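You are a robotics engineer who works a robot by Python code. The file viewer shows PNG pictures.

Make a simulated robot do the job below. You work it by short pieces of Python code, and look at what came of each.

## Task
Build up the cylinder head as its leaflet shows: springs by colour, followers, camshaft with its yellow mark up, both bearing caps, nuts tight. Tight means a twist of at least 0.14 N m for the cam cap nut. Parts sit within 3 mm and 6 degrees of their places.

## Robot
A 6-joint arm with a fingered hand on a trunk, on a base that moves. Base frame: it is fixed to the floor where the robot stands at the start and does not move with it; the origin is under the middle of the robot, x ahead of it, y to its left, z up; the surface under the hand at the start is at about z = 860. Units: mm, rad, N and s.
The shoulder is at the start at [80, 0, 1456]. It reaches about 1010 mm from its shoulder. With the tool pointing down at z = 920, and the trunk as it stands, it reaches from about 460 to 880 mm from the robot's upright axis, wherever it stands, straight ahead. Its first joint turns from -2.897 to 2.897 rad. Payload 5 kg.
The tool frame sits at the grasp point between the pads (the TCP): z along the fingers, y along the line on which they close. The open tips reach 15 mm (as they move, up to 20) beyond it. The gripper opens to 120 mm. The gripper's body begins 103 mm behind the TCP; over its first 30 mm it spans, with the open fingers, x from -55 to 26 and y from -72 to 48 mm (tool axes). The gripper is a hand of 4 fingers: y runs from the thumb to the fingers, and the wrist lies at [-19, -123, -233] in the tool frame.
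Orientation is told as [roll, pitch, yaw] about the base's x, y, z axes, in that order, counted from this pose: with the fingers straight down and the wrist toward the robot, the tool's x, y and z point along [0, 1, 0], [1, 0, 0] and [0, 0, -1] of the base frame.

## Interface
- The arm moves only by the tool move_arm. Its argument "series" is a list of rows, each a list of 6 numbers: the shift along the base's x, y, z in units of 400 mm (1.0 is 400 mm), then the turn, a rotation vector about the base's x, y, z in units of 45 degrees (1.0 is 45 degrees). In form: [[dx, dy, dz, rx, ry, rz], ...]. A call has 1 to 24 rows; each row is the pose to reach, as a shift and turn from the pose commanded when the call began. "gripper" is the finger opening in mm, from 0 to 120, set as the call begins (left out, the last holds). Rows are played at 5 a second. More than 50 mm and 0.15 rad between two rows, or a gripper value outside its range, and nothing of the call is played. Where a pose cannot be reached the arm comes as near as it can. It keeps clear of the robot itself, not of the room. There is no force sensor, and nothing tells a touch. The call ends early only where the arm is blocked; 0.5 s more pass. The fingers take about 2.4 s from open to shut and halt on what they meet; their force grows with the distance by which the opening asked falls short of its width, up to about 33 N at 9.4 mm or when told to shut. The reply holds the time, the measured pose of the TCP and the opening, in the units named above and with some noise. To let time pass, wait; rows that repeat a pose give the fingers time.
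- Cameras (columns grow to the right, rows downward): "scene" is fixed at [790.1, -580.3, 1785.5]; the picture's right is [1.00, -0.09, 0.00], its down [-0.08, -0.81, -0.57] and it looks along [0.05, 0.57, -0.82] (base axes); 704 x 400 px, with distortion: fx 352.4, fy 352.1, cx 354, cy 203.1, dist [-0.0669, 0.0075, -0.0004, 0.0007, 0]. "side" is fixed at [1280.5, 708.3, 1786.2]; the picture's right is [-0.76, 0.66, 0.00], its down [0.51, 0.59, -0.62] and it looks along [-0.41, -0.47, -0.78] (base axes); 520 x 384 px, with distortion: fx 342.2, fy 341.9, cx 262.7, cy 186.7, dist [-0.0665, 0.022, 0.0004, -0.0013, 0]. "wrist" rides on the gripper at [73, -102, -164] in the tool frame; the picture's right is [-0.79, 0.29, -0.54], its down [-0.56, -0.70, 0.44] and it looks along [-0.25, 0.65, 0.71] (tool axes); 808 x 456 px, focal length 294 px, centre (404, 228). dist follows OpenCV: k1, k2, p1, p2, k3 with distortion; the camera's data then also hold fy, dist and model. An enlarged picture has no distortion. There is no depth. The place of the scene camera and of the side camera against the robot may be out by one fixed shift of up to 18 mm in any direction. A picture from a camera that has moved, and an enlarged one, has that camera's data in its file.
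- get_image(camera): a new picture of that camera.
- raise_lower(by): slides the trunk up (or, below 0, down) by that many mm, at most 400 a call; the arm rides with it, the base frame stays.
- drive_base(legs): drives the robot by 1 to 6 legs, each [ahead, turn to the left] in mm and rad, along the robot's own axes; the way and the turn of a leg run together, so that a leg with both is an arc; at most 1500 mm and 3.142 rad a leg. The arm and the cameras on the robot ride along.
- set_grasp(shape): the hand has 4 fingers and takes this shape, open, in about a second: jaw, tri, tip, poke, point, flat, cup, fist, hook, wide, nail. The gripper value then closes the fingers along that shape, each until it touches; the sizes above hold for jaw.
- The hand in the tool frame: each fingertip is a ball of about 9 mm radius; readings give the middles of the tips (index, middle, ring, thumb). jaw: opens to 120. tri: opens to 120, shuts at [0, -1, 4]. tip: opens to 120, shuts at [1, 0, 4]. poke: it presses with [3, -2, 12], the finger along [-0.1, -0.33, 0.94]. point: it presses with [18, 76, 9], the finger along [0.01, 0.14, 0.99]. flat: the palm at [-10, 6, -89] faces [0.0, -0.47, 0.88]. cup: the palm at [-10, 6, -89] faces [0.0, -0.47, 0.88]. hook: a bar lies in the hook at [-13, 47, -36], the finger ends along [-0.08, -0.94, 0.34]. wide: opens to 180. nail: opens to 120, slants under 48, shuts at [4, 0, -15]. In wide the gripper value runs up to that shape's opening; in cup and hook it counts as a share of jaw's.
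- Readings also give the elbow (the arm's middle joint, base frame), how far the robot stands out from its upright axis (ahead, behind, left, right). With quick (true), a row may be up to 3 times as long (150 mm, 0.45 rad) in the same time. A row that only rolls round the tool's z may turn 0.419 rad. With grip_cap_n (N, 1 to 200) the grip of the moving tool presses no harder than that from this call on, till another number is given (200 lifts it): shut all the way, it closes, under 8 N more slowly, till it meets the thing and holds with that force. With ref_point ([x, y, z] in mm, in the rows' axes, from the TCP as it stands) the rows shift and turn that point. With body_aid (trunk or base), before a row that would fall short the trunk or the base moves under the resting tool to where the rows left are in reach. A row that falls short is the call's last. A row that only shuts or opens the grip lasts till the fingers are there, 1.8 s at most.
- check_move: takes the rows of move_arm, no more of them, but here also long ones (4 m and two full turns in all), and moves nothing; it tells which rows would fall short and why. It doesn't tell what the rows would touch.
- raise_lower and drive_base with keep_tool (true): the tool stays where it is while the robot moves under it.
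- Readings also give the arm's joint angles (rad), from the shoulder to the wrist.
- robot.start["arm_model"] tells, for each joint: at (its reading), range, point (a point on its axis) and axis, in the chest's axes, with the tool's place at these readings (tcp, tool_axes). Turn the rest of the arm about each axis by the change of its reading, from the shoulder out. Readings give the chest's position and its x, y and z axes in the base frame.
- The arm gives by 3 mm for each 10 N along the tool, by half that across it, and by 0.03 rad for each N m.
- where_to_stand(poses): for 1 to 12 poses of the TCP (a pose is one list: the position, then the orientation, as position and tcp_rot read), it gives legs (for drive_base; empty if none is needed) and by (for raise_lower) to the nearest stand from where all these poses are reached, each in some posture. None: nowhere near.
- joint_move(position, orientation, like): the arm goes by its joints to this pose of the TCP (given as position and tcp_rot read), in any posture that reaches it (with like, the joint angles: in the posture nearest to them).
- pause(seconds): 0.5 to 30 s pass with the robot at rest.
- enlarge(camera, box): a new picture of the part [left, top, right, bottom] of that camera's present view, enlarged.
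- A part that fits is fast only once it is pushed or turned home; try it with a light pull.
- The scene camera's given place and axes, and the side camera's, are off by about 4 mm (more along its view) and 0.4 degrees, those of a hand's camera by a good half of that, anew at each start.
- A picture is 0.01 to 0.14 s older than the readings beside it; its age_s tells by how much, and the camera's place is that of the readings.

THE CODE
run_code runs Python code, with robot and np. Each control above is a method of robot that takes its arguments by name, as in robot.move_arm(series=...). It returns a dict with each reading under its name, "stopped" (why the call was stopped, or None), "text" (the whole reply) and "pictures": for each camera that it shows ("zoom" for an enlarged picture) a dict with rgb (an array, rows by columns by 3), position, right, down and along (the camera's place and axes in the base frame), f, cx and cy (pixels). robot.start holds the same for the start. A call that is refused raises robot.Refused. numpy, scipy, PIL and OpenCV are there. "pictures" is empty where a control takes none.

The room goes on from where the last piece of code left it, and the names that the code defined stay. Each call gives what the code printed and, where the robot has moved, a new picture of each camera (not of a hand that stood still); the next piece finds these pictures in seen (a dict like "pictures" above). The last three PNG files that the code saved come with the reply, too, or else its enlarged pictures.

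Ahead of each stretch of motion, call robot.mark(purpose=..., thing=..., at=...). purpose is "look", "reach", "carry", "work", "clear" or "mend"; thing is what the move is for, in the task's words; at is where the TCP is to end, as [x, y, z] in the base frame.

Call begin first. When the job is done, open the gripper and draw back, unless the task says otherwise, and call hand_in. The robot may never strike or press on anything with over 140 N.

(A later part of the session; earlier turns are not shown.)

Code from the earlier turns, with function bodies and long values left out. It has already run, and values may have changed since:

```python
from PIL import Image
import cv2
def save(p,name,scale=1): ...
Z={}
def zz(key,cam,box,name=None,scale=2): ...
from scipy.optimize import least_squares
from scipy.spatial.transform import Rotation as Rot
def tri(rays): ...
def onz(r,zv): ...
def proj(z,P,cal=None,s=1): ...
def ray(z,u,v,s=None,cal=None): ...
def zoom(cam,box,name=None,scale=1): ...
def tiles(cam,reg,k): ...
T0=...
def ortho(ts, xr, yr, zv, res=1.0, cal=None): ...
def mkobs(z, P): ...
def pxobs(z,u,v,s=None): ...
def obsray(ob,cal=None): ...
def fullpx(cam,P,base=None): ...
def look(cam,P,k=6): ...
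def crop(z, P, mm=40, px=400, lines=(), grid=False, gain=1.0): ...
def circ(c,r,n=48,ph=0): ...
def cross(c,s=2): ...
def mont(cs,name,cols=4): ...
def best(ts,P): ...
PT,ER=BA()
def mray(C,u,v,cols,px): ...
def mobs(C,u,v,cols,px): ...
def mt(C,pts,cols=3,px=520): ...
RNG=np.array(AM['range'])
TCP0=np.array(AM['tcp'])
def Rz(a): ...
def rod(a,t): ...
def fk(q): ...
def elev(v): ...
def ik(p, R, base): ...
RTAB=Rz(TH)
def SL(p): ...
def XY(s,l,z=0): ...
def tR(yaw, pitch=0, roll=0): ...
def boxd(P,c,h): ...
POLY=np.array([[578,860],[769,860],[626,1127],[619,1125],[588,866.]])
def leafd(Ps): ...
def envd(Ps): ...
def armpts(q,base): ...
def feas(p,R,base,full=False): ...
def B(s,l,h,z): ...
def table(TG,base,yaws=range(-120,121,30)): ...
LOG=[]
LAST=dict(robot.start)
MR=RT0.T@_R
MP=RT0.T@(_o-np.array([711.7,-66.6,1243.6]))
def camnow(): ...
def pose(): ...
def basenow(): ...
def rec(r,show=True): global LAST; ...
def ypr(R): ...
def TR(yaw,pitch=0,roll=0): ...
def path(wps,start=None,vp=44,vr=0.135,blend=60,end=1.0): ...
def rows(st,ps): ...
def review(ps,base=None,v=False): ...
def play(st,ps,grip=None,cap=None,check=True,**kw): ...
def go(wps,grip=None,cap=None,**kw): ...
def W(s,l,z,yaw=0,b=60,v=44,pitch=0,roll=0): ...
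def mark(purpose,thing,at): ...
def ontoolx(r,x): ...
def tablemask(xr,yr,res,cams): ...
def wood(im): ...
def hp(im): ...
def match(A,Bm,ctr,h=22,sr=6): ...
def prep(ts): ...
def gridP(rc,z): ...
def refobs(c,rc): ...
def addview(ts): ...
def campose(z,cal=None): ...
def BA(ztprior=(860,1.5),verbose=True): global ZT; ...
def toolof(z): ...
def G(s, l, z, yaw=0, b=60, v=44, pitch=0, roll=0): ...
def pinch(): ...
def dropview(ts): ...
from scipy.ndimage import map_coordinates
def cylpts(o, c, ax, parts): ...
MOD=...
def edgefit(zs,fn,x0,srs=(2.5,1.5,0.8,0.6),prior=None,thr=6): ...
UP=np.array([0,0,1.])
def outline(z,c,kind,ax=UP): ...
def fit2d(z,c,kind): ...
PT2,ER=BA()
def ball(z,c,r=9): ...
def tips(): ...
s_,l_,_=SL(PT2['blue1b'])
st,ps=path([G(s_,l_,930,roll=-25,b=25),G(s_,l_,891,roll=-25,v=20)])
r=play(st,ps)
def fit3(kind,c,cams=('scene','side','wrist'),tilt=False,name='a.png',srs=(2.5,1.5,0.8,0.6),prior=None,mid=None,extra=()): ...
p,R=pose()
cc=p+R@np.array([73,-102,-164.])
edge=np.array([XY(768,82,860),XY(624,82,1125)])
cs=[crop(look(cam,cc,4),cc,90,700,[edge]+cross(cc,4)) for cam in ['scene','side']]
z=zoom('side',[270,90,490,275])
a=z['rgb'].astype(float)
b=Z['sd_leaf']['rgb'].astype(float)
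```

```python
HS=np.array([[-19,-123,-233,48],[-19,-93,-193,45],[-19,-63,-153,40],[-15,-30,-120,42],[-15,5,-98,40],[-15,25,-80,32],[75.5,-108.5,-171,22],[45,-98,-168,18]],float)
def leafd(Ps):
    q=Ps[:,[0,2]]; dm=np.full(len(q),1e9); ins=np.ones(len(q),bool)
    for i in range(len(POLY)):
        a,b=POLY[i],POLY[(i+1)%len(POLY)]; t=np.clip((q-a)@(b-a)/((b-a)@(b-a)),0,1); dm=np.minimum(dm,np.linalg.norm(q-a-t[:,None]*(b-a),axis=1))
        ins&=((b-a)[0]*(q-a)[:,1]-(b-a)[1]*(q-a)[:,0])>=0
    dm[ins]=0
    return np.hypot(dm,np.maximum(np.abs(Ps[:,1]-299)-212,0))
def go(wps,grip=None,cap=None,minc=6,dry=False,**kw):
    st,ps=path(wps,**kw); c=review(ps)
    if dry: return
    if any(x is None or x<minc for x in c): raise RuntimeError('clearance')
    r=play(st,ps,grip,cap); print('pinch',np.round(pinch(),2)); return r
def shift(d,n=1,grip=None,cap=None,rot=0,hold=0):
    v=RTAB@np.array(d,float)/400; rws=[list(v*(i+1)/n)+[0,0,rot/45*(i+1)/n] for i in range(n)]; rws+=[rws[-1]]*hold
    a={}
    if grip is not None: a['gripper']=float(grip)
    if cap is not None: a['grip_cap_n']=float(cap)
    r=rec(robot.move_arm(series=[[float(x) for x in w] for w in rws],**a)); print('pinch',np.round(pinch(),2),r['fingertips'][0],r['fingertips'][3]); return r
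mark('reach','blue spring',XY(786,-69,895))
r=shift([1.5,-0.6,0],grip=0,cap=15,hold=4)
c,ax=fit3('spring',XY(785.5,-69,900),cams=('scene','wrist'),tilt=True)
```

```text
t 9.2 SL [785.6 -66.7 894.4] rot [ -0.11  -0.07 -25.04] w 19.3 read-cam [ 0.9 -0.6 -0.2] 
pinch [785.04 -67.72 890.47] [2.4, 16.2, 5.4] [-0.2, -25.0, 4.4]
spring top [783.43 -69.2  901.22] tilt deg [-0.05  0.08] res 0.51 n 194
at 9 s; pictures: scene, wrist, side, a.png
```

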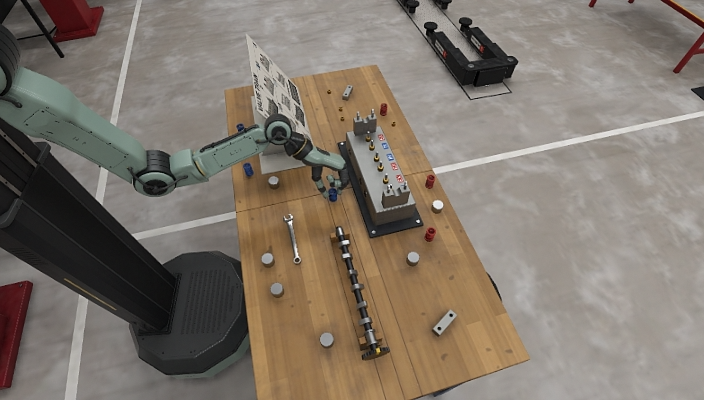

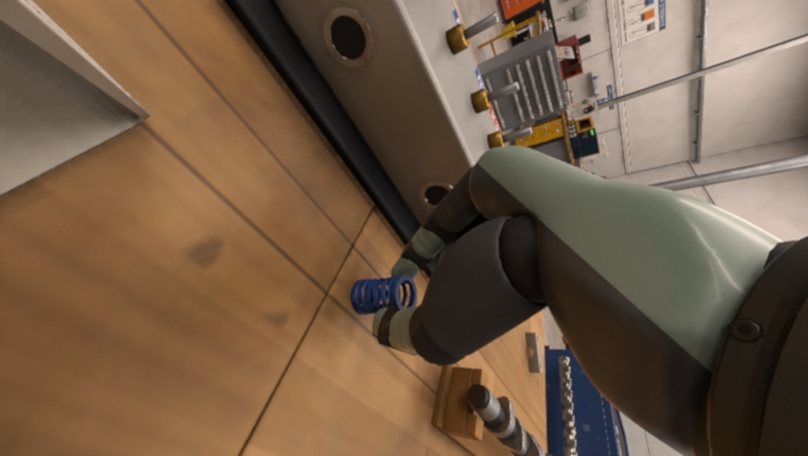

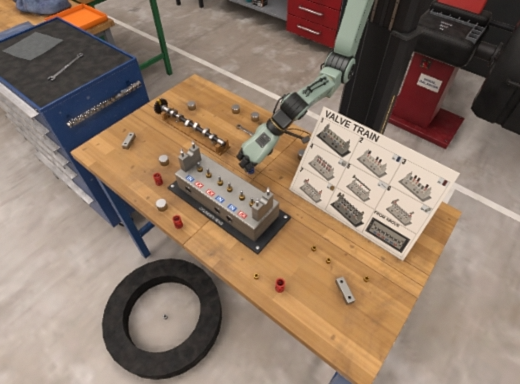

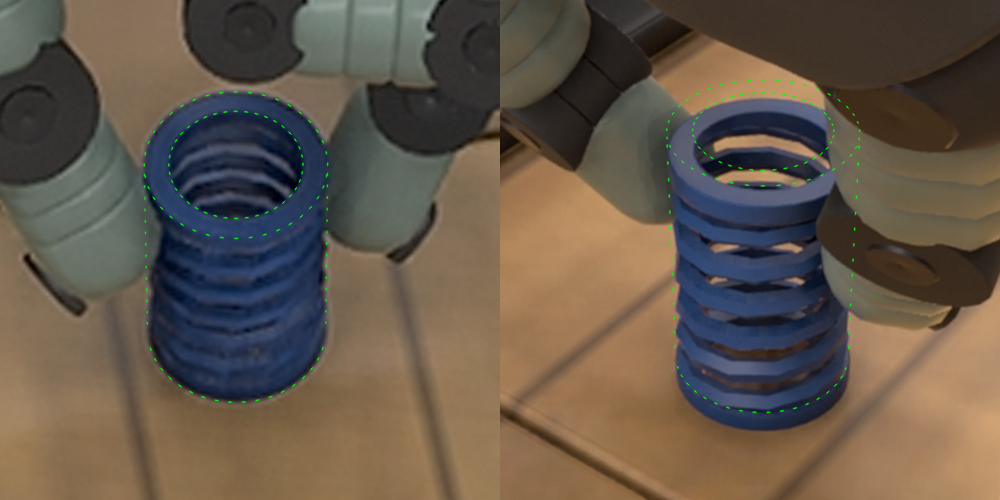

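```python
PO=np.array([0.7,-3.2,4.])
VS={n:SL(PT2[n]) for n in ['v1','v2','v3','v4','v5','v6','An','Af','Bn','Bf']}
s_,l_,_=VS['v1']
mark('carry','blue spring',XY(s_,l_,978))
r=go([G(783,-72,905,roll=-25,b=10),G(795,-110,1010,roll=-25,b=70),G(s_,l_,1034,roll=-25,b=30),G(s_,l_,1016,roll=-25,v=15)],minc=-8)
def edgescore(zs,fn,x):
    sc=0
    for z in zs:
        if '_g' not in z: z['_g']=cv2.GaussianBlur(np.asarray(z['rgb']).astype(np.float32),(0,0),0.8)
        o,_=campose(z); P,T=fn(x,o); uv=proj(z,P); t=proj(z,P+T*.1)-uv; t/=np.linalg.norm(t,axis=1,keepdims=True)+1e-9; n=np.stack([-t[:,1],t[:,0]],1)
        f=lambda q: np.stack([map_coordinates(z['_g'][...,c],[q[:,1]-.5,q[:,0]-.5],order=1,mode='nearest') for c in range(3)],-1)
        sc+=np.minimum(np.linalg.norm(f(uv+n)-f(uv-n),axis=-1),30).mean()
    return sc
def fit3(kind,c,cams=('scene','side','wrist'),tilt=False,name='a.png',mid=None,extra=(),spread=2.0,nst=10,zs=None,mm=36,ax0=(0,0)):
    c=np.asarray(c,float); mid=c-[0,0,{'spring':20,'fol':13,'nut':6}.get(kind,15)] if mid is None else mid
    zs=[look(cam,mid,6 if cam!='wrist' else 4) for cam in cams] if zs is None else zs
    ax=lambda x: np.array([x[3],x[4],1.])@RTAB.T/np.sqrt(1+x[3]**2+x[4]**2)
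    pr=[5,5,5]+([.1,.1] if tilt else [1e-5,1e-5]); fn=lambda x,o:cylpts(o,x[:3],ax(x),MOD[kind]); rs=np.random.RandomState(0); bst=None
    for i in range(nst):
        x0=np.r_[c+(rs.randn(3)*spread if i else 0),ax0]
        x,e,n=edgefit(zs,fn,x0,prior=pr); sc=edgescore(zs,fn,x)
        if bst is None or sc>bst[0]: bst=(sc,x,e,n)
    sc,x,e,n=bst
    print(kind,'top',np.round(SL(x[:3]),2),'tilt deg',np.round(np.degrees(x[3:]),2),'res %.2f n %d sc %.1f'%(e,n,sc))
    if name: mont([crop(z,mid,mm,500,outline(z,x[:3],kind,ax(x))+list(extra(z) if callable(extra) else extra),gain=1.2) for z in zs],name)
    fit3.zs=zs
    return x[:3],ax(x)
c,ax=fit3('spring',XY(*pinch())+[0,0,9.5],cams=('scene','wrist'),tilt=True,mid=XY(s_,l_,995),mm=50,extra=lambda z:outline(z,PT2['v1'],'stem'))
print('bottom',SL(c-40*ax))
```

```text
9 rows clear [-5, 9, 36, 73, 88, 95, 101, 104, 103] max dq [0.03 0.11 0.   0.17 0.03 0.08 0.07]
t 11.5 SL [ 941.8 -147.9 1020.3] rot [  0.4   -0.03 -25.07] w 19.4 read-cam [ 2.  -0.9  1.1] 
pinch [ 938.59 -149.01 1016.36]
spring top [ 940.38 -150.27 1026.94] tilt deg [0.92 0.31] res 0.60 n 202 sc 37.8
bottom [ 939.73518839 -150.48817093  986.94209922]
at 11 s; pictures: scene, wrist, side, a.png
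```

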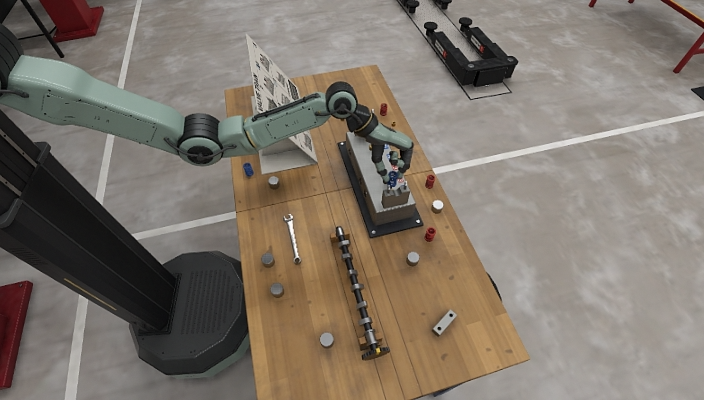

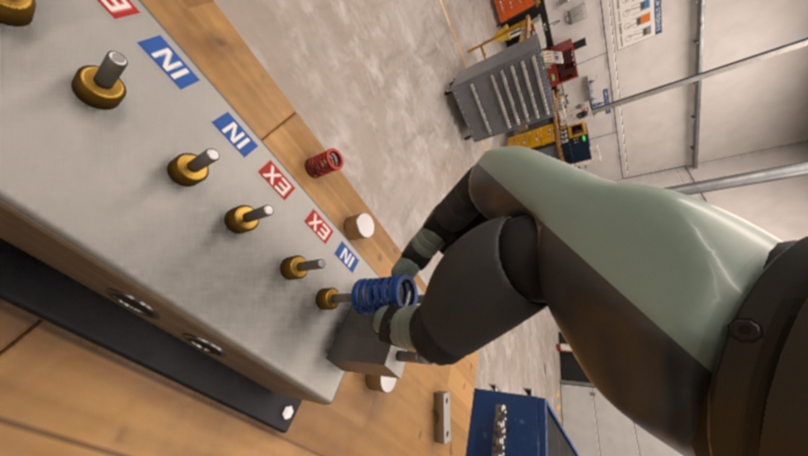

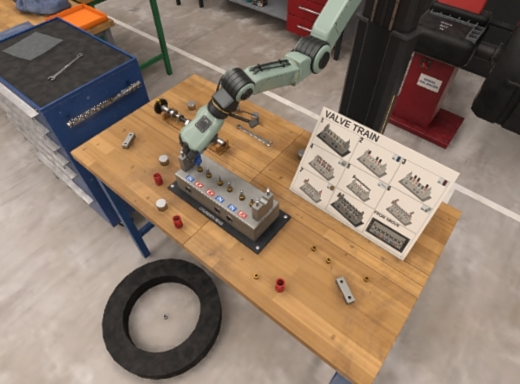

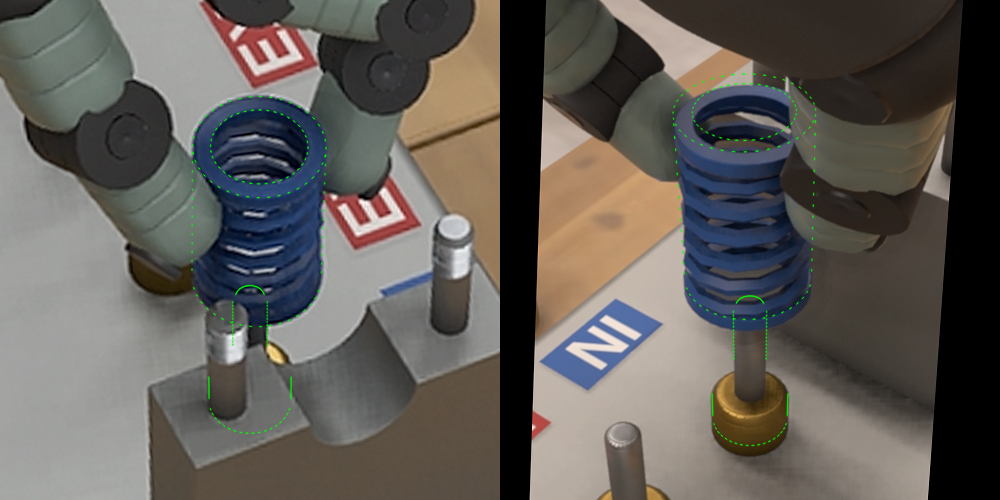

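```python
VFIX={}
def vkey(z): return (tuple(np.round(z['position'],2)),tuple(np.round(z['along'],4)),tuple(np.round(z['right'],4)))
_campose0=campose
def campose(z,cal=None):
    o,R=_campose0(z,cal)
    if z['cam']=='wrist' and cal is None:
        f=VFIX.get(vkey(z))
        if f is not None: return o+f[:3],Rot.from_rotvec(f[3:]).as_matrix()@R
    return o,R
def inview(z,P,m=4):
    uv=proj(z,P); H,W_=z['rgb'].shape[:2]; return (uv[...,0]>m)&(uv[...,0]<W_-m)&(uv[...,1]>m)&(uv[...,1]<H-m)
def register(lms,name='b.png',rsd=0.002,k=4):
    # lms: list of (point, kind); finds the wrist view's own small pose error
    base=camnow(); key=vkey(base); VFIX.pop(key,None); ob=[]; cs=[]
    for c,kind in lms:
        if not inview(base,np.array([c,c-[0,0,25]]),10).all(): continue
        z=look('wrist',c-[0,0,15],k); o,_=campose(z); a=(c-o)/np.linalg.norm(c-o); r=np.cross(a,UP); r/=np.linalg.norm(r); d=np.cross(a,r)
        fn=lambda x,o:cylpts(o,c+x[0]*r+x[1]*d,UP,MOD[kind]); cand=[]
        for x0 in [(0,0),(0,2),(0,-2),(2,0),(-2,0)]:
            x,e,n=edgefit([z],fn,x0); cand.append((edgescore([z],fn,x),tuple(x)))
        sc,x=max(cand); p=c+x[0]*r+x[1]*d; ob.append((c,(p-o)/np.linalg.norm(p-o))); cs.append(crop(z,p-[0,0,15],26,300,outline(z,p,kind)))
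    o,_=campose(base)
    def res(f):
        Q=Rot.from_rotvec(f[3:]).as_matrix()
        return np.concatenate([np.cross(c-o-f[:3],Q@d)/0.15 for c,d in ob]+[f[:3]/1.5,f[3:]/rsd])
    s=least_squares(res,np.zeros(6),loss='soft_l1',f_scale=2,x_scale=[1,1,1,.001,.001,.001]); VFIX[key]=s.x
    print('view fix SL',np.round(SL(s.x[:3]),2),'deg',np.round(np.degrees(SL(s.x[3:])),2),'res',np.round(np.linalg.norm(s.fun[:-6].reshape(-1,3),axis=1)*.15,2))
    if name and cs: mont(cs,name,5)
    return s.x
register([(PT2[n],'stem') for n in ['v1','v2','v3','v4','v5']])
c,ax=fit3('spring',XY(*pinch())+[0,0,9.5],cams=('scene','wrist'),tilt=True,mid=XY(s_,l_,995),mm=50,extra=lambda z:outline(z,PT2['v1'],'stem'))
print('bottom',SL(c-40*ax),VS['v1'])
c,ax=fit3('spring',c,zs=fit3.zs[1:],tilt=True,name=None);print('bottom (wrist only)',SL(c-40*ax))
```

```text
view fix SL [ 1.26 -1.52  1.57] deg [ 0.02 -0.03 -0.08] res [0.05 0.12 0.13 0.07 0.09]
spring top [ 940.19 -150.54 1027.21] tilt deg [0.52 0.01] res 0.37 n 221 sc 44.7
bottom [ 939.82576136 -150.53953468  987.20851941] [ 938.65948285 -149.67552279  980.06057254]
spring top [ 940.38 -150.86 1026.92] tilt deg [ 0.42 -0.05] res 0.33 n 106 sc 20.2
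bottom (wrist only) [ 940.0891     -150.82529498  986.92431404]
at 11 s; pictures: b.png, a.png
```

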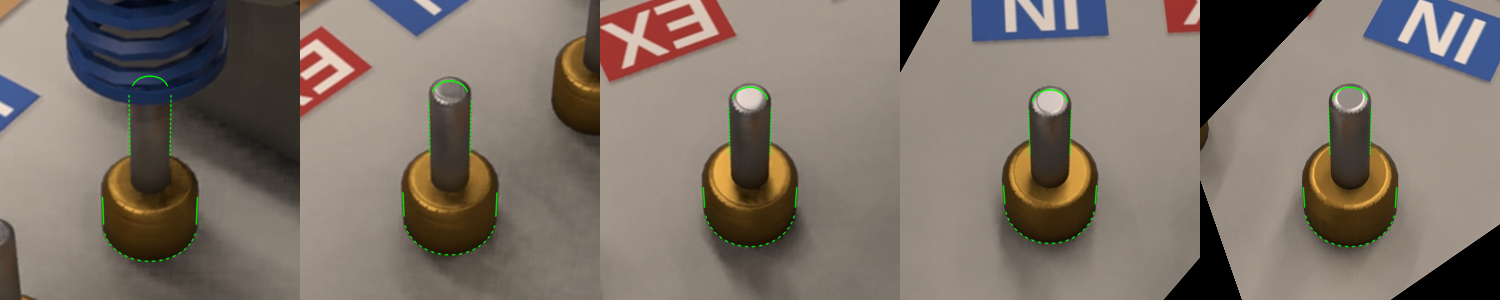

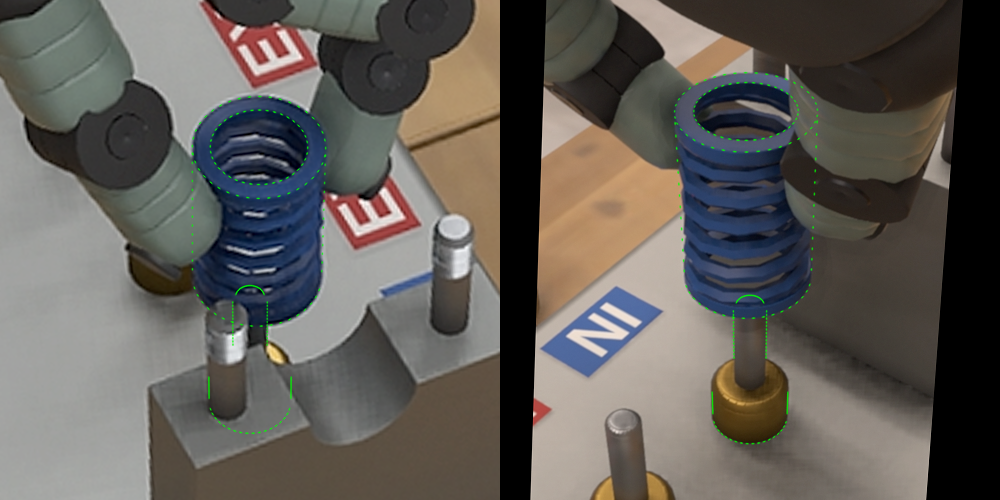

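```python
def rel(pts,grip=None,cap=None,**kw):
    # pts: rows as (ds,dl,dz[,yaw deg]) from the commanded pose
    rws=[[float(x) for x in np.r_[RTAB@np.array(p[:3],float)/400,0,0,(p[3] if len(p)>3 else 0)/45]] for p in pts]; a=dict(kw)
    if grip is not None: a['gripper']=float(grip)
    if cap is not None: a['grip_cap_n']=float(cap)
    r=rec(robot.move_arm(series=rws,**a)); print('pinch',np.round(pinch(),2),r['fingertips'][0],r['fingertips'][3]); return r
mark('carry','blue spring',XY(s_,l_,978))
d=(-1.25,0.9)
r=rel([(d[0]*.7,d[1]*.7,-6),(*d,-17),(*d,-27),(*d,-34),(*d,-39),(*d,-42.3)])
register([(PT2[n],'stem') for n in ['v2','v3','v4','v5']],name=None)
c,ax=fit3('spring',PT2['v1']+[0,0,5],cams=('side','wrist'),tilt=True)
```

```text
t 12.9 SL [ 941.  -148.3  979.2] rot [  0.44  -0.14 -25.17] w 19.5 read-cam [ 1.2  1.  -0. ] 
pinch [ 937.86 -149.37  975.3 ] [2.2, 16.2, 4.4] [-0.9, -22.9, 2.5]
view fix SL [ 2.1  -0.88  0.21] deg [ 0.19 -0.03 -0.17] res [0.47 0.28 0.2 ]
spring top [ 940.21 -149.78  984.53] tilt deg [ 1.06 -0.3 ] res 0.68 n 187 sc 36.1
at 13 s; pictures: scene, wrist, side, a.png
```

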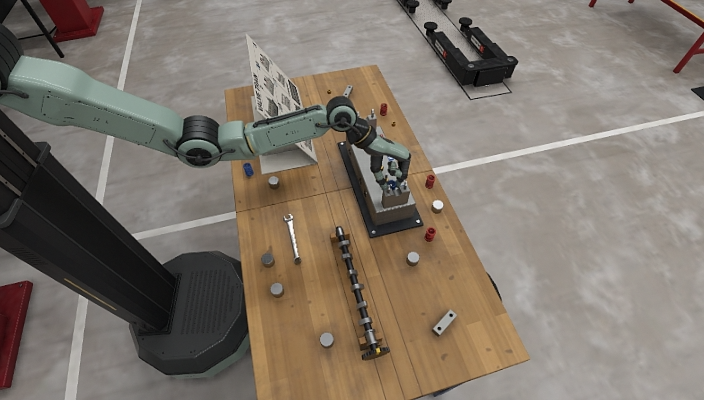

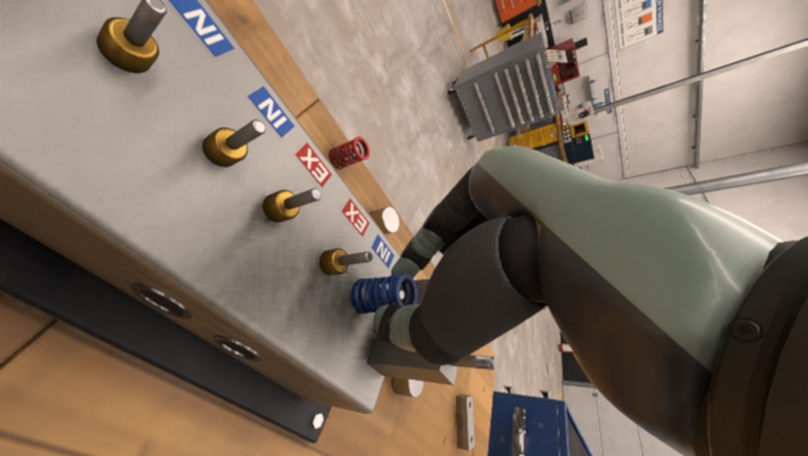

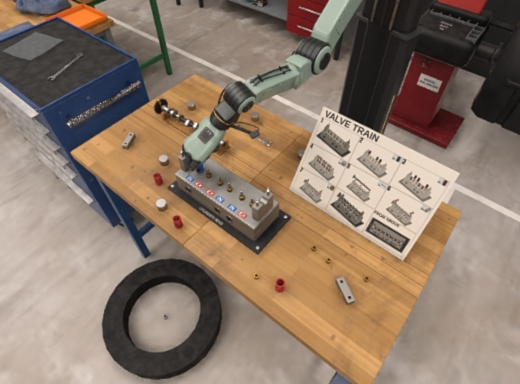

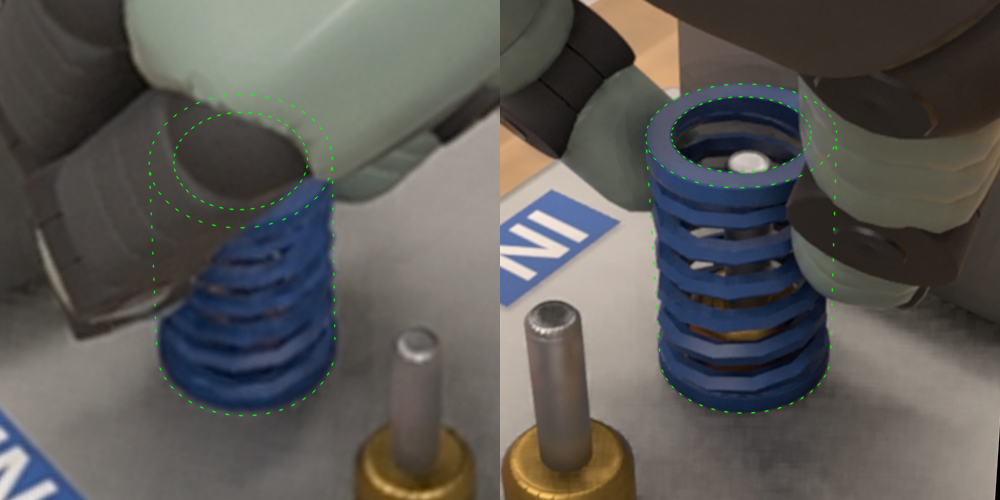

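```python
def fitxy(kind,c,ztop,cams=('scene',),name='a.png',zs=None,spread=2.):
    c=np.array([c[0],c[1],ztop],float); mid=c-[0,0,{'spring':20,'fol':13}[kind]]
    zs=[look(cam,mid,6 if cam!='wrist' else 4) for cam in cams] if zs is None else zs
    fn=lambda x,o:cylpts(o,np.array([x[0],x[1],ztop]),UP,MOD[kind]); rs=np.random.RandomState(0); cand=[]
    for i in range(8):
        x,e,n=edgefit(zs,fn,c[:2]+(rs.randn(2)*spread if i else 0)); cand.append((edgescore(zs,fn,x),e,tuple(x)))
    sc,e,x=max(cand); p=np.array([x[0],x[1],ztop]); print(kind,np.round(SL(p),2),'res %.2f sc %.1f'%(e,sc))
    cs=[crop(z,mid,36,400,outline(z,p,kind),gain=1.2) for z in zs]
    if name: mont(cs,name)
    fitxy.cs=cs; return p
OBJ={}; cs=[]
for n,kind,zt in [('blue2','spring',900),('blue3','spring',900),('red1','spring',900),('red2','spring',900),('red3','spring',900)]+[('fol%d'%i,'fol',886) for i in range(1,7)]:
    cams=['scene'] if n in('blue2','blue3','fol6') else ['scene','side']
    OBJ[n]=SL(fitxy(kind,PT[n],zt,name=None,zs=[best(T0[c],PT[n]) for c in cams])); cs+=fitxy.cs
mont([cv2.resize(c['im'],(260,260)) for c in cs],'a.png',6)
PO=np.array([0.6,-1.5,4.]); s_,l_,_=OBJ['blue2']; p_=pinch()
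wp=[G(p_[0],p_[1]+3,1030,roll=-25,b=35),G(720,-70,1030,yaw=-10,b=120),G(560,20,960,yaw=-30,b=60),G(s_,l_,940,yaw=-30,b=35),G(s_,l_,891,yaw=-30,v=20)]
st,ps=path(wp); review(ps,v=True); print(robot.check_move(series=rows(st,ps))['text'])
```

```text
spring [537.35 107.87 900.  ] res 0.26 sc 30.0
spring [530.76 304.73 900.  ] res 0.33 sc 30.0
spring [1099.5   -98.88  900.  ] res 0.42 sc 59.7
spring [1023.51 -281.69  900.  ] res 0.37 sc 59.8
spring [1064.    272.29  900.  ] res 0.24 sc 59.8
fol [1085.5  -192.87  886.  ] res 0.57 sc 59.2
fol [ 948.71 -339.27  886.  ] res 0.57 sc 56.4
fol [ 556.25 -236.24  886.  ] res 0.57 sc 52.0
fol [ 568.67 -329.92  886.  ] res 0.47 sc 51.6
fol [ 666.35 -491.16  886.  ] res 0.64 sc 54.0
fol [611.77  34.63 886.  ] res 0.39 sc 25.5
[ 941. -148.  992.] [  0.  -0. -25.] (array([-0.13,  0.73,  0.  ,  1.05, -0.35, -1.1 , -0.16]), 98, 140)
[ 937. -144. 1023.] [  0.  -0. -25.] (array([-0.13,  0.73,  0.  ,  1.14, -0.34, -1.18, -0.18]), 100, 170)
[ 899. -131. 1034.] [ -2.  -0. -20.] (array([-0.13,  0.64,  0.  ,  1.36, -0.28, -1.32, -0.17]), 102, 201)
[ 859. -117. 1034.] [ -4.  -1. -16.] (array([-0.12,  0.55,  0.  ,  1.54, -0.22, -1.42, -0.13]), 105, 209)
[ 819. -104. 1034.] [ -6.  -1. -11.] (array([-0.11,  0.46,  0.  ,  1.7 , -0.17, -1.5 , -0.08]), 110, 195)
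[ 779.  -89. 1032.] [-7. -0. -6.] (array([-0.11,  0.37,  0.  ,  1.84, -0.12, -1.56, -0.02]), 88, 187)
[ 739.  -73. 1027.] [-9. -0. -1.] (array([-0.1 ,  0.28,  0.  ,  1.97, -0.07, -1.61,  0.05]), 74, 186)
[ 701.  -56. 1019.] [-13.   0.   0.] (array([-0.14,  0.19,  0.  ,  2.08, -0.11, -1.63,  0.14]), 57, 192)
[ 664.  -38. 1008.] [-17.   0.   0.] (array([-0.21,  0.09,  0.  ,  2.17, -0.2 , -1.64,  0.26]), 46, 207)
[629. -19. 994.] [-22.   0.   0.] (array([-0.3 ,  0.  ,  0.  ,  2.23, -0.29, -1.64,  0.39]), 52, 224)
[594.   1. 978.] [-26.   0.   0.] None
[566.  29. 964.] [-30.   0.   0.] None
[549.  66. 953.] [-30.   0.   0.] None
[541.  95. 942.] [-30.   0.   0.] (array([-0.79, -0.13,  0.  ,  2.2 , -0.58, -1.73,  0.94]), 21, 245)
[539. 106. 926.] [-30.   0.   0.] (array([-0.82, -0.14,  0.  ,  2.16, -0.59, -1.7 ,  0.99]), 20, 238)
[538. 107. 907.] [-30.   0.   0.] (array([-0.82, -0.15,  0.  ,  2.11, -0.59, -1.65,  1.03]), 17, 227)
[538. 107. 895.] [-30.   0.   0.] (array([-0.82, -0.16,  0.  ,  2.08, -0.59, -1.62,  1.05]), 16, 219)
17 rows clear [98, 100, 102, 105, 110, 88, 74, 57, 46, 52, None, None, None, 21, 20, 17, 16] max dq [0.49 0.14 0.   0.21 0.29 0.13 0.55]
every row is in reach
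fingertips at the last pose, as now bent (base frame): [[528.0, 197.0, 889.0], [507.0, 191.0, 963.0], [496.0, 170.0, 972.0], [491.0, 208.0, 891.0]]
at 13 s; pictures: scene, wrist, side, a.png
```

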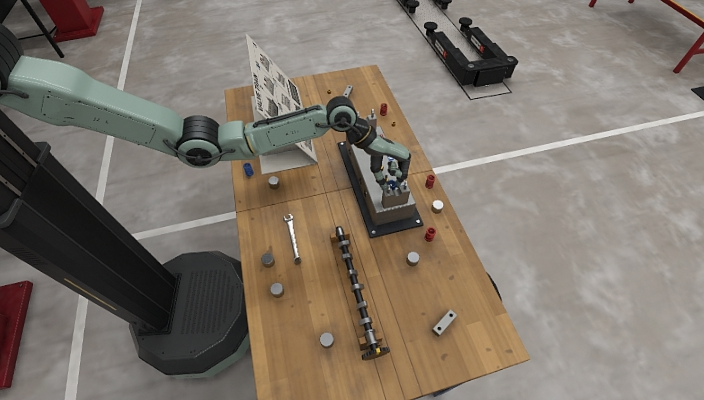

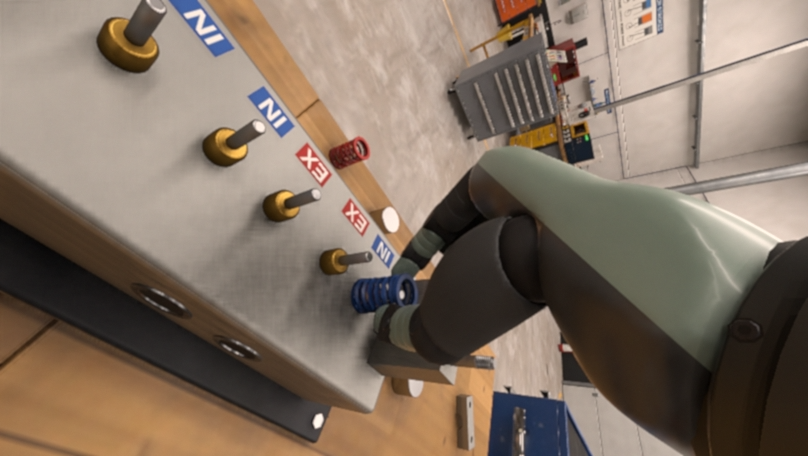

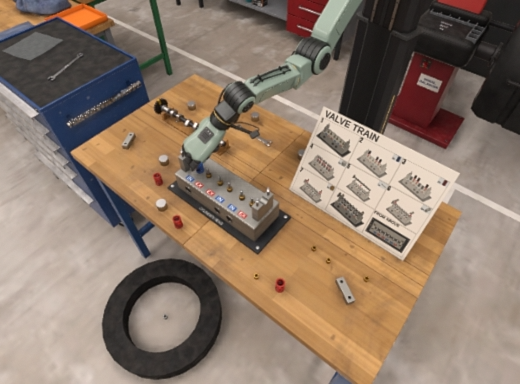

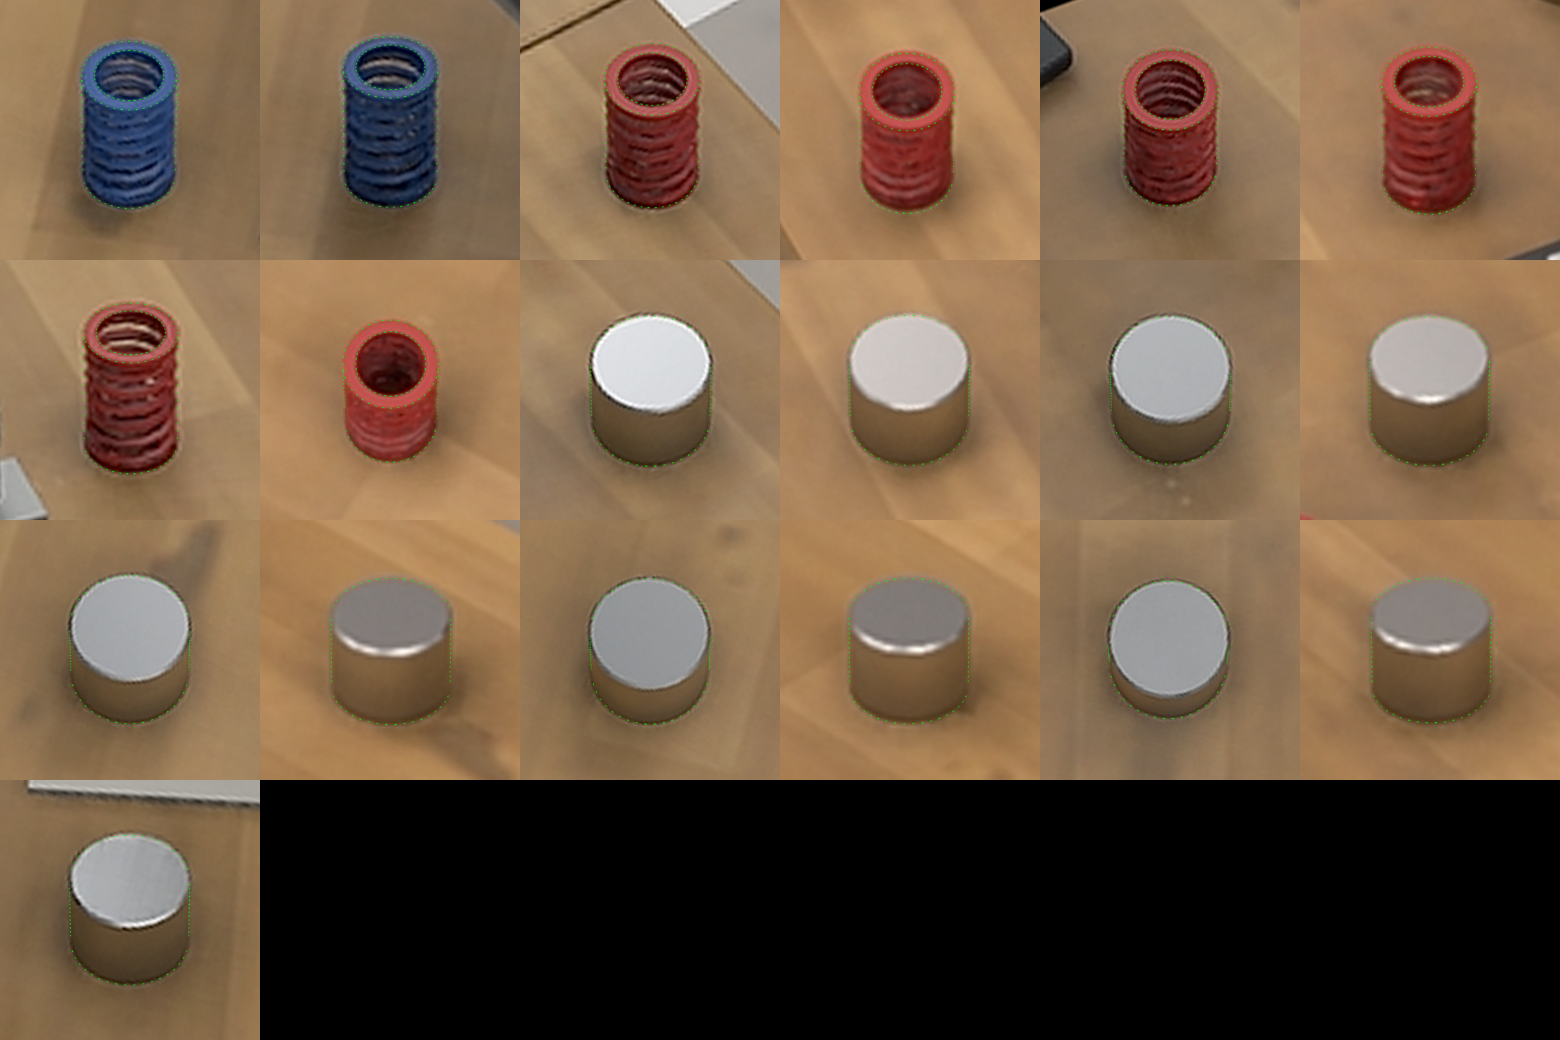

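```python
def feas(p,R,base,full=False):
    q=ik(p,R,base)
    if q is None: return None
    m=np.minimum(q-RNG[:,0],RNG[:,1]-q); m[2]=1
    P,r,e=armpts(q,base)
    if m.min()<0.02 or e[0]<5 or q[3]<0.33: return None
    H=np.asarray(p)+HS[:,:3]@R.T
    Ps=SL(P); c1=min((leafd(Ps)-r).min(),(leafd(SL(H))-HS[:,3]).min()); c2=(envd(Ps)-r).min()
    return (min(c1,c2),q,c1,c2) if full else min(c1,c2)
def pose():
    z=camnow(); p,R=toolof(z); f=VFIX.get(vkey(z))
    if f is not None:
        o,_=_campose0(z); Q=Rot.from_rotvec(f[3:]).as_matrix(); return o+f[:3]+Q@(p-o),Q@R
    return p,R
def toolof(z):
    o,R=_campose0(z,{'wrist':np.zeros(6)}); Rt=R@MR.T; return o-Rt@MP,Rt
def release(thing,w=48):
    mark('clear',thing,pose()[0]); return rel([(0,0,0)],grip=w)
def offset(kind,c,ztop,cams=('wrist',)):
    p=fitxy(kind,XY(*c[:2]),ztop,cams=cams); d=SL(p)-pinch(); print('object - pinch',np.round(d,2)); return d
release('blue spring')
mark('reach','blue spring',XY(s_,l_,895))
go(wp)
d=offset('spring',OBJ['blue2'],900,cams=('wrist',))
```

```text
t 14.4 SL [ 942.7 -148.1  976.6] rot [  0.39  -0.13 -25.05] w 49.0 read-cam [-0.6 -0.1  1.6] 
pinch [ 941.26 -149.3   972.74] [0.0, 32.8, 4.9] [0.5, -35.7, 3.4]
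17 rows clear [98, 100, 102, 105, 112, 89, 74, 57, 46, 52, 60, 48, 32, 21, 20, 17, 16] max dq [0.14 0.09 0.   0.21 0.1  0.14 0.18]
t 18.2 SL [536.7 104.8 895.7] rot [-29.93   0.22   0.11] w 49.0 read-cam [1.5 0.4 0.3] 
pinch [535.65 106.04 891.67]
spring [535.6  108.25 900.  ] res 0.62 sc 19.6
object - pinch [-0.05  2.21  8.33]
at 18 s; pictures: scene, wrist, side, a.png
```

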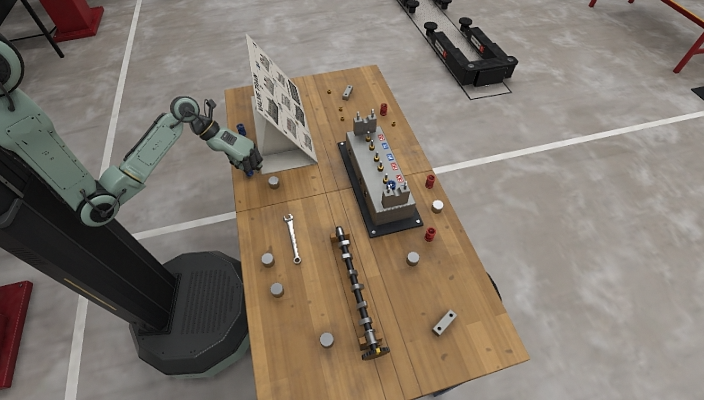

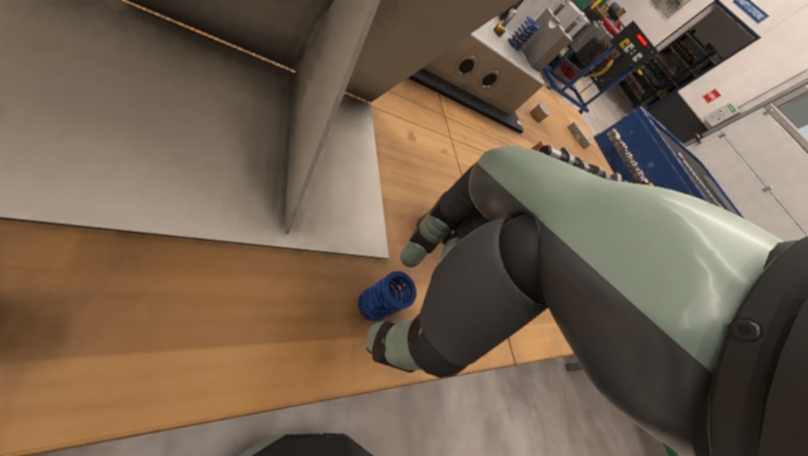

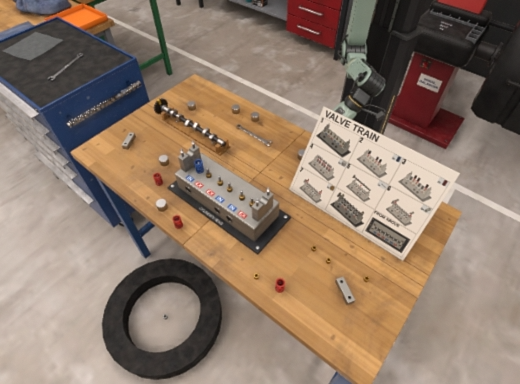

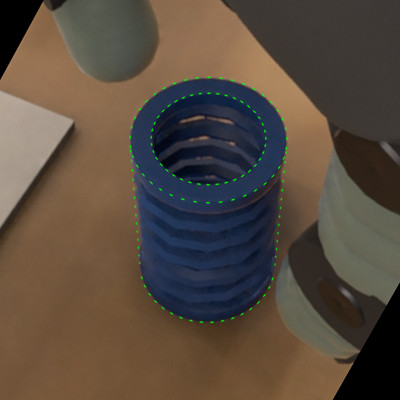

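```python
def offset(kind,c,ztop,name='a.png'):
    p,_=fit3(kind,XY(c[0],c[1],ztop),cams=('wrist',),name=name,nst=8); d=SL(p)-pinch(); print('object - pinch',np.round(d,2)); return d
def grab(thing,d,cap=15,hold=4):
    mark('reach',thing,pose()[0]+RTAB@np.array([d[0],d[1],0])); return rel([(d[0],d[1],0)]*(1+hold),grip=0,cap=cap)
def over(kind,tgt,dz,lms,cams=('wrist',),h=40):
    register([(PT2[n],'stud' if n[0] in 'AB' else 'stem') for n in lms],name='b.png')
    c,ax=fit3(kind,XY(*pinch())+[0,0,dz],cams=cams,tilt=True,mid=XY(*pinch())-[0,0,15],mm=45)
    b=SL(c-h*ax); print('bottom',np.round(b,2),'target',np.round(VS[tgt],2),'top-pinch',np.round(SL(c)-pinch(),2)); return b,SL(c)
d=offset('spring',OBJ['blue2'],900)
assert np.hypot(*d[:2])<4
grab('blue spring',d)
PO=np.array([0.6,-2.5,4.]); s_,l_,_=VS['v4']; p_=pinch()
mark('carry','blue spring',XY(s_,l_,978))
go([G(p_[0],p_[1],935,yaw=-30,b=25),G(565,15,965,yaw=-30,b=60),G(720,-50,1025,yaw=-5,b=120),G(s_,l_,1040,yaw=10,b=35),G(s_,l_,1016,yaw=10,v=15)])
b,t_=over('spring','v4',9,['v4','v5','v6','v3'],cams=('scene','wrist'))
```

```text
spring top [536.01 107.37 898.61] tilt deg [ 0. -0.] res 0.28 n 121 sc 20.3
object - pinch [0.36 1.33 6.93]
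t 19.7 SL [536.3 105.  896.4] rot [-29.88   0.14   0.14] w 23.3 read-cam [1.5 0.8 0. ] 
pinch [535.26 106.29 892.39] [1.2, 20.2, 5.1] [0.1, -22.1, 3.4]
16 rows clear [20, 22, 34, 47, 57, 53, 45, 50, 64, 85, 107, 103, 102, 103, 102, 101] max dq [0.14 0.1  0.   0.18 0.11 0.07 0.18]
t 23.4 SL [ 941.7  -15.5 1020.1] rot [9.99 0.15 0.06] w 19.7 read-cam [ 2.3 -1.   0.9] 
pinch [ 939.09  -15.38 1016.06]
view fix SL [ 2.03 -1.97  1.65] deg [-0.03 -0.05 -0.06] res [0.18 0.21 0.11 0.18]
spring top [ 943.39  -15.95 1024.57] tilt deg [1.46 0.97] res 0.37 n 212 sc 44.5
bottom [942.37 -16.62 984.59] target [938.65 -19.58 980.18] top-pinch [2.18 1.61 6.73]
at 23 s; pictures: scene, wrist, side, b.png, a.png
```

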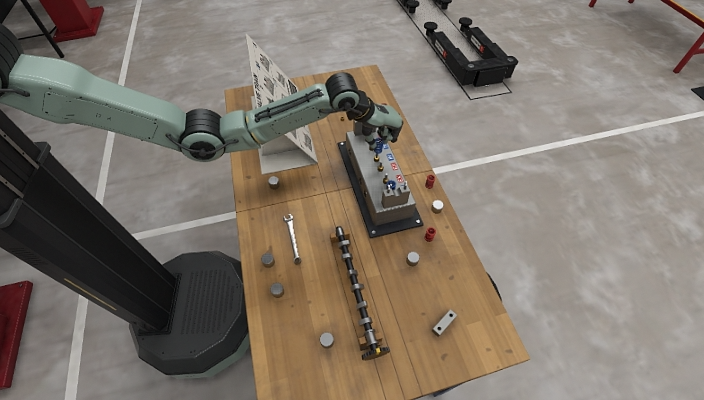

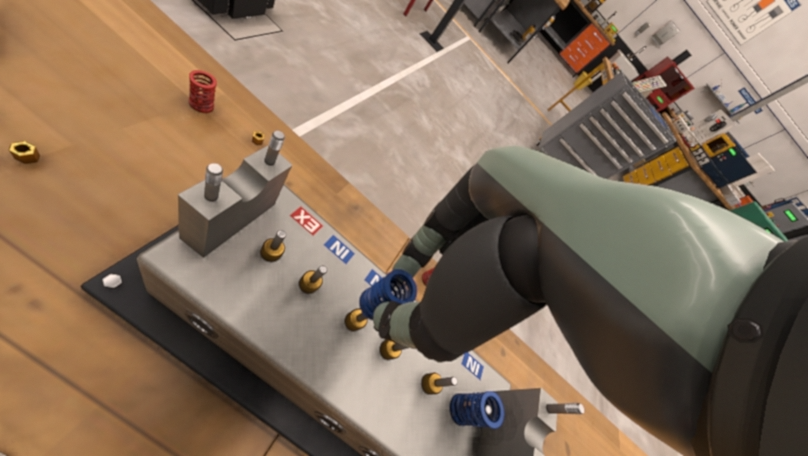

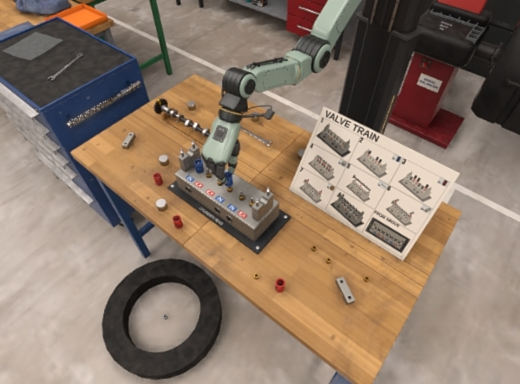

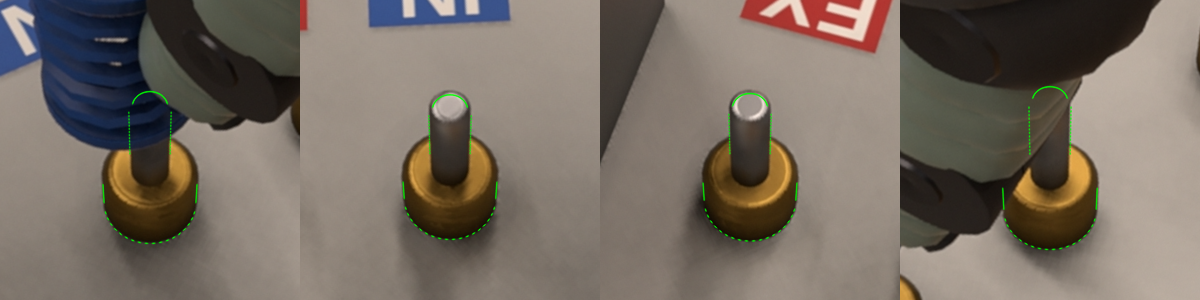

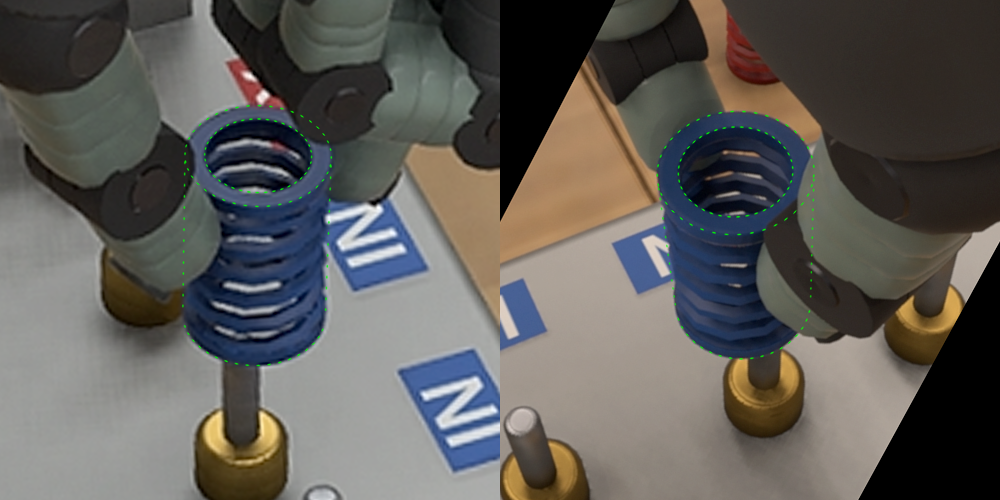

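```python
def seat(thing,b,tgt,zf,press=0.2,fr=(.1,.35,.6,.8,.93,1)):
    d=VS[tgt][:2]-b[:2]; h=b[2]-zf+press; mark('carry',thing,pose()[0]+RTAB@np.array([d[0],d[1],-h]))
    return rel([(d[0]*(.8 if i==0 else 1),d[1]*(.8 if i==0 else 1),-h*f) for i,f in enumerate(fr)])
seat('blue spring',b,'v4',945)
register([(PT2[n],'stem') for n in ['v2','v5','v6']],name=None)
c,ax=fit3('spring',PT2['v4']+[0,0,5],cams=('scene','wrist'),tilt=True); print(SL(c-40*ax))
```

```text
t 25.0 SL [937.5 -20.3 981. ] rot [ 9.74 -0.12  0.03] w 21.6 read-cam [1.6 0.2 0.6] 
pinch [934.92 -20.12 976.97] [1.0, 17.7, 5.2] [0.1, -21.3, 3.4]
view fix SL [ 1.56 -0.58  0.51] deg [-0.04 -0.03  0.03] res [0.01 0.14 0.13]
spring top [938.17 -19.21 985.14] tilt deg [0.41 0.29] res 0.34 n 214 sc 45.0
[937.88548223 -19.4152655  945.14480886]
at 25 s; pictures: scene, wrist, side, a.png
```

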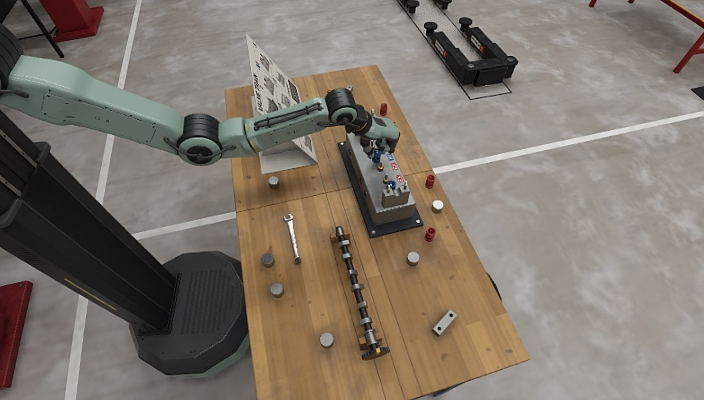

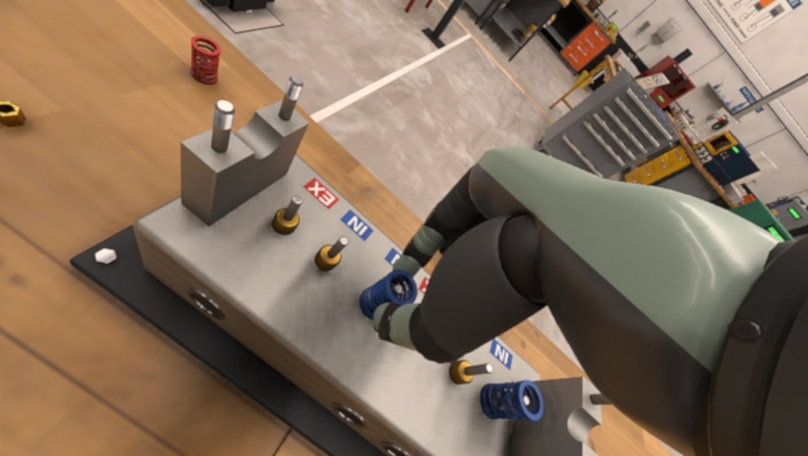

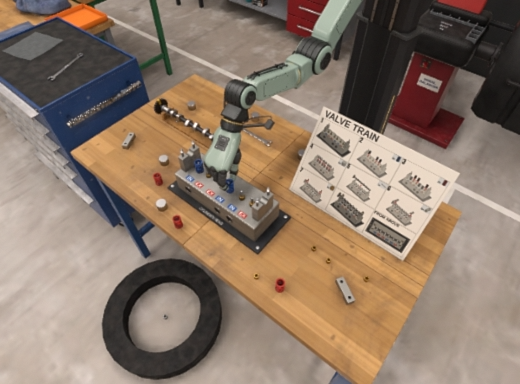

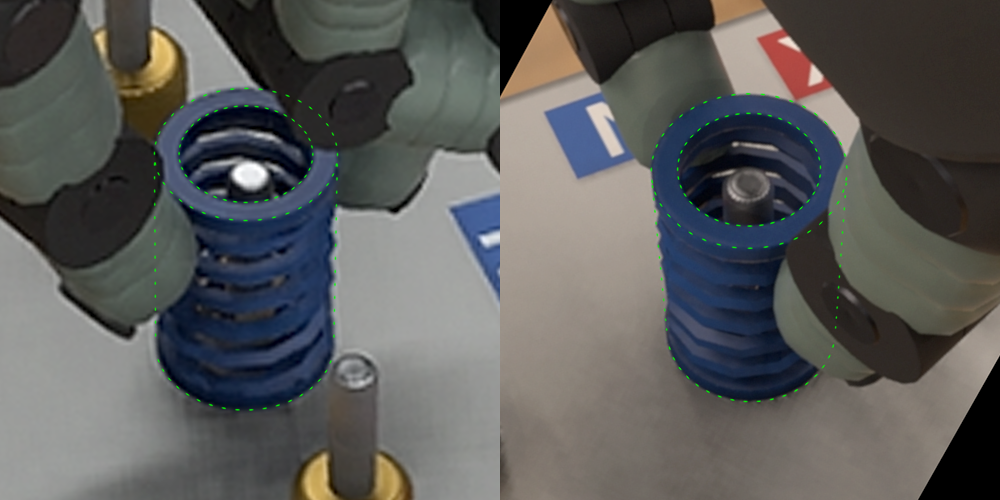

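```python
PO=np.array([0.6,-1.5,4.]); s_,l_,_=OBJ['blue3']
release('blue spring'); p_=pinch()
mark('reach','blue spring',XY(s_,l_,895))
go([G(p_[0],p_[1],1030,yaw=10,b=35),G(720,-55,1025,yaw=-5,b=120),G(535,20,960,yaw=-28,b=70),G(524,150,945,yaw=-28,b=40),G(s_-2,l_,940,yaw=-28,b=35),G(s_,l_,890,yaw=-28,v=20)])
d=offset('spring',OBJ['blue3'],900)
```

```text
t 26.8 SL [937.6 -20.2 980.5] rot [ 9.74 -0.06  0.02] w 46.6 read-cam [1.5 0.1 0.6] 
pinch [936.06 -19.86 976.47] [-0.4, 32.5, 4.5] [0.2, -33.7, 3.2]
21 rows clear [96, 101, 102, 105, 94, 71, 55, 49, 57, 67, 62, 53, 35, 33, 33, 32, 31, 29, 26, 23, 21] max dq [0.16 0.11 0.   0.23 0.11 0.11 0.18]
t 31.5 SL [533.2 302.6 893.8] rot [-28.07   0.11  -0.11] w 46.9 read-cam [ 0.1  1.4 -0.4] 
pinch [532.16 303.82 889.84]
spring top [529.1  302.69 899.84] tilt deg [-0.  0.] res 0.32 n 120 sc 21.4
object - pinch [-3.06 -1.14 10.  ]
at 32 s; pictures: scene, wrist, side, a.png
```

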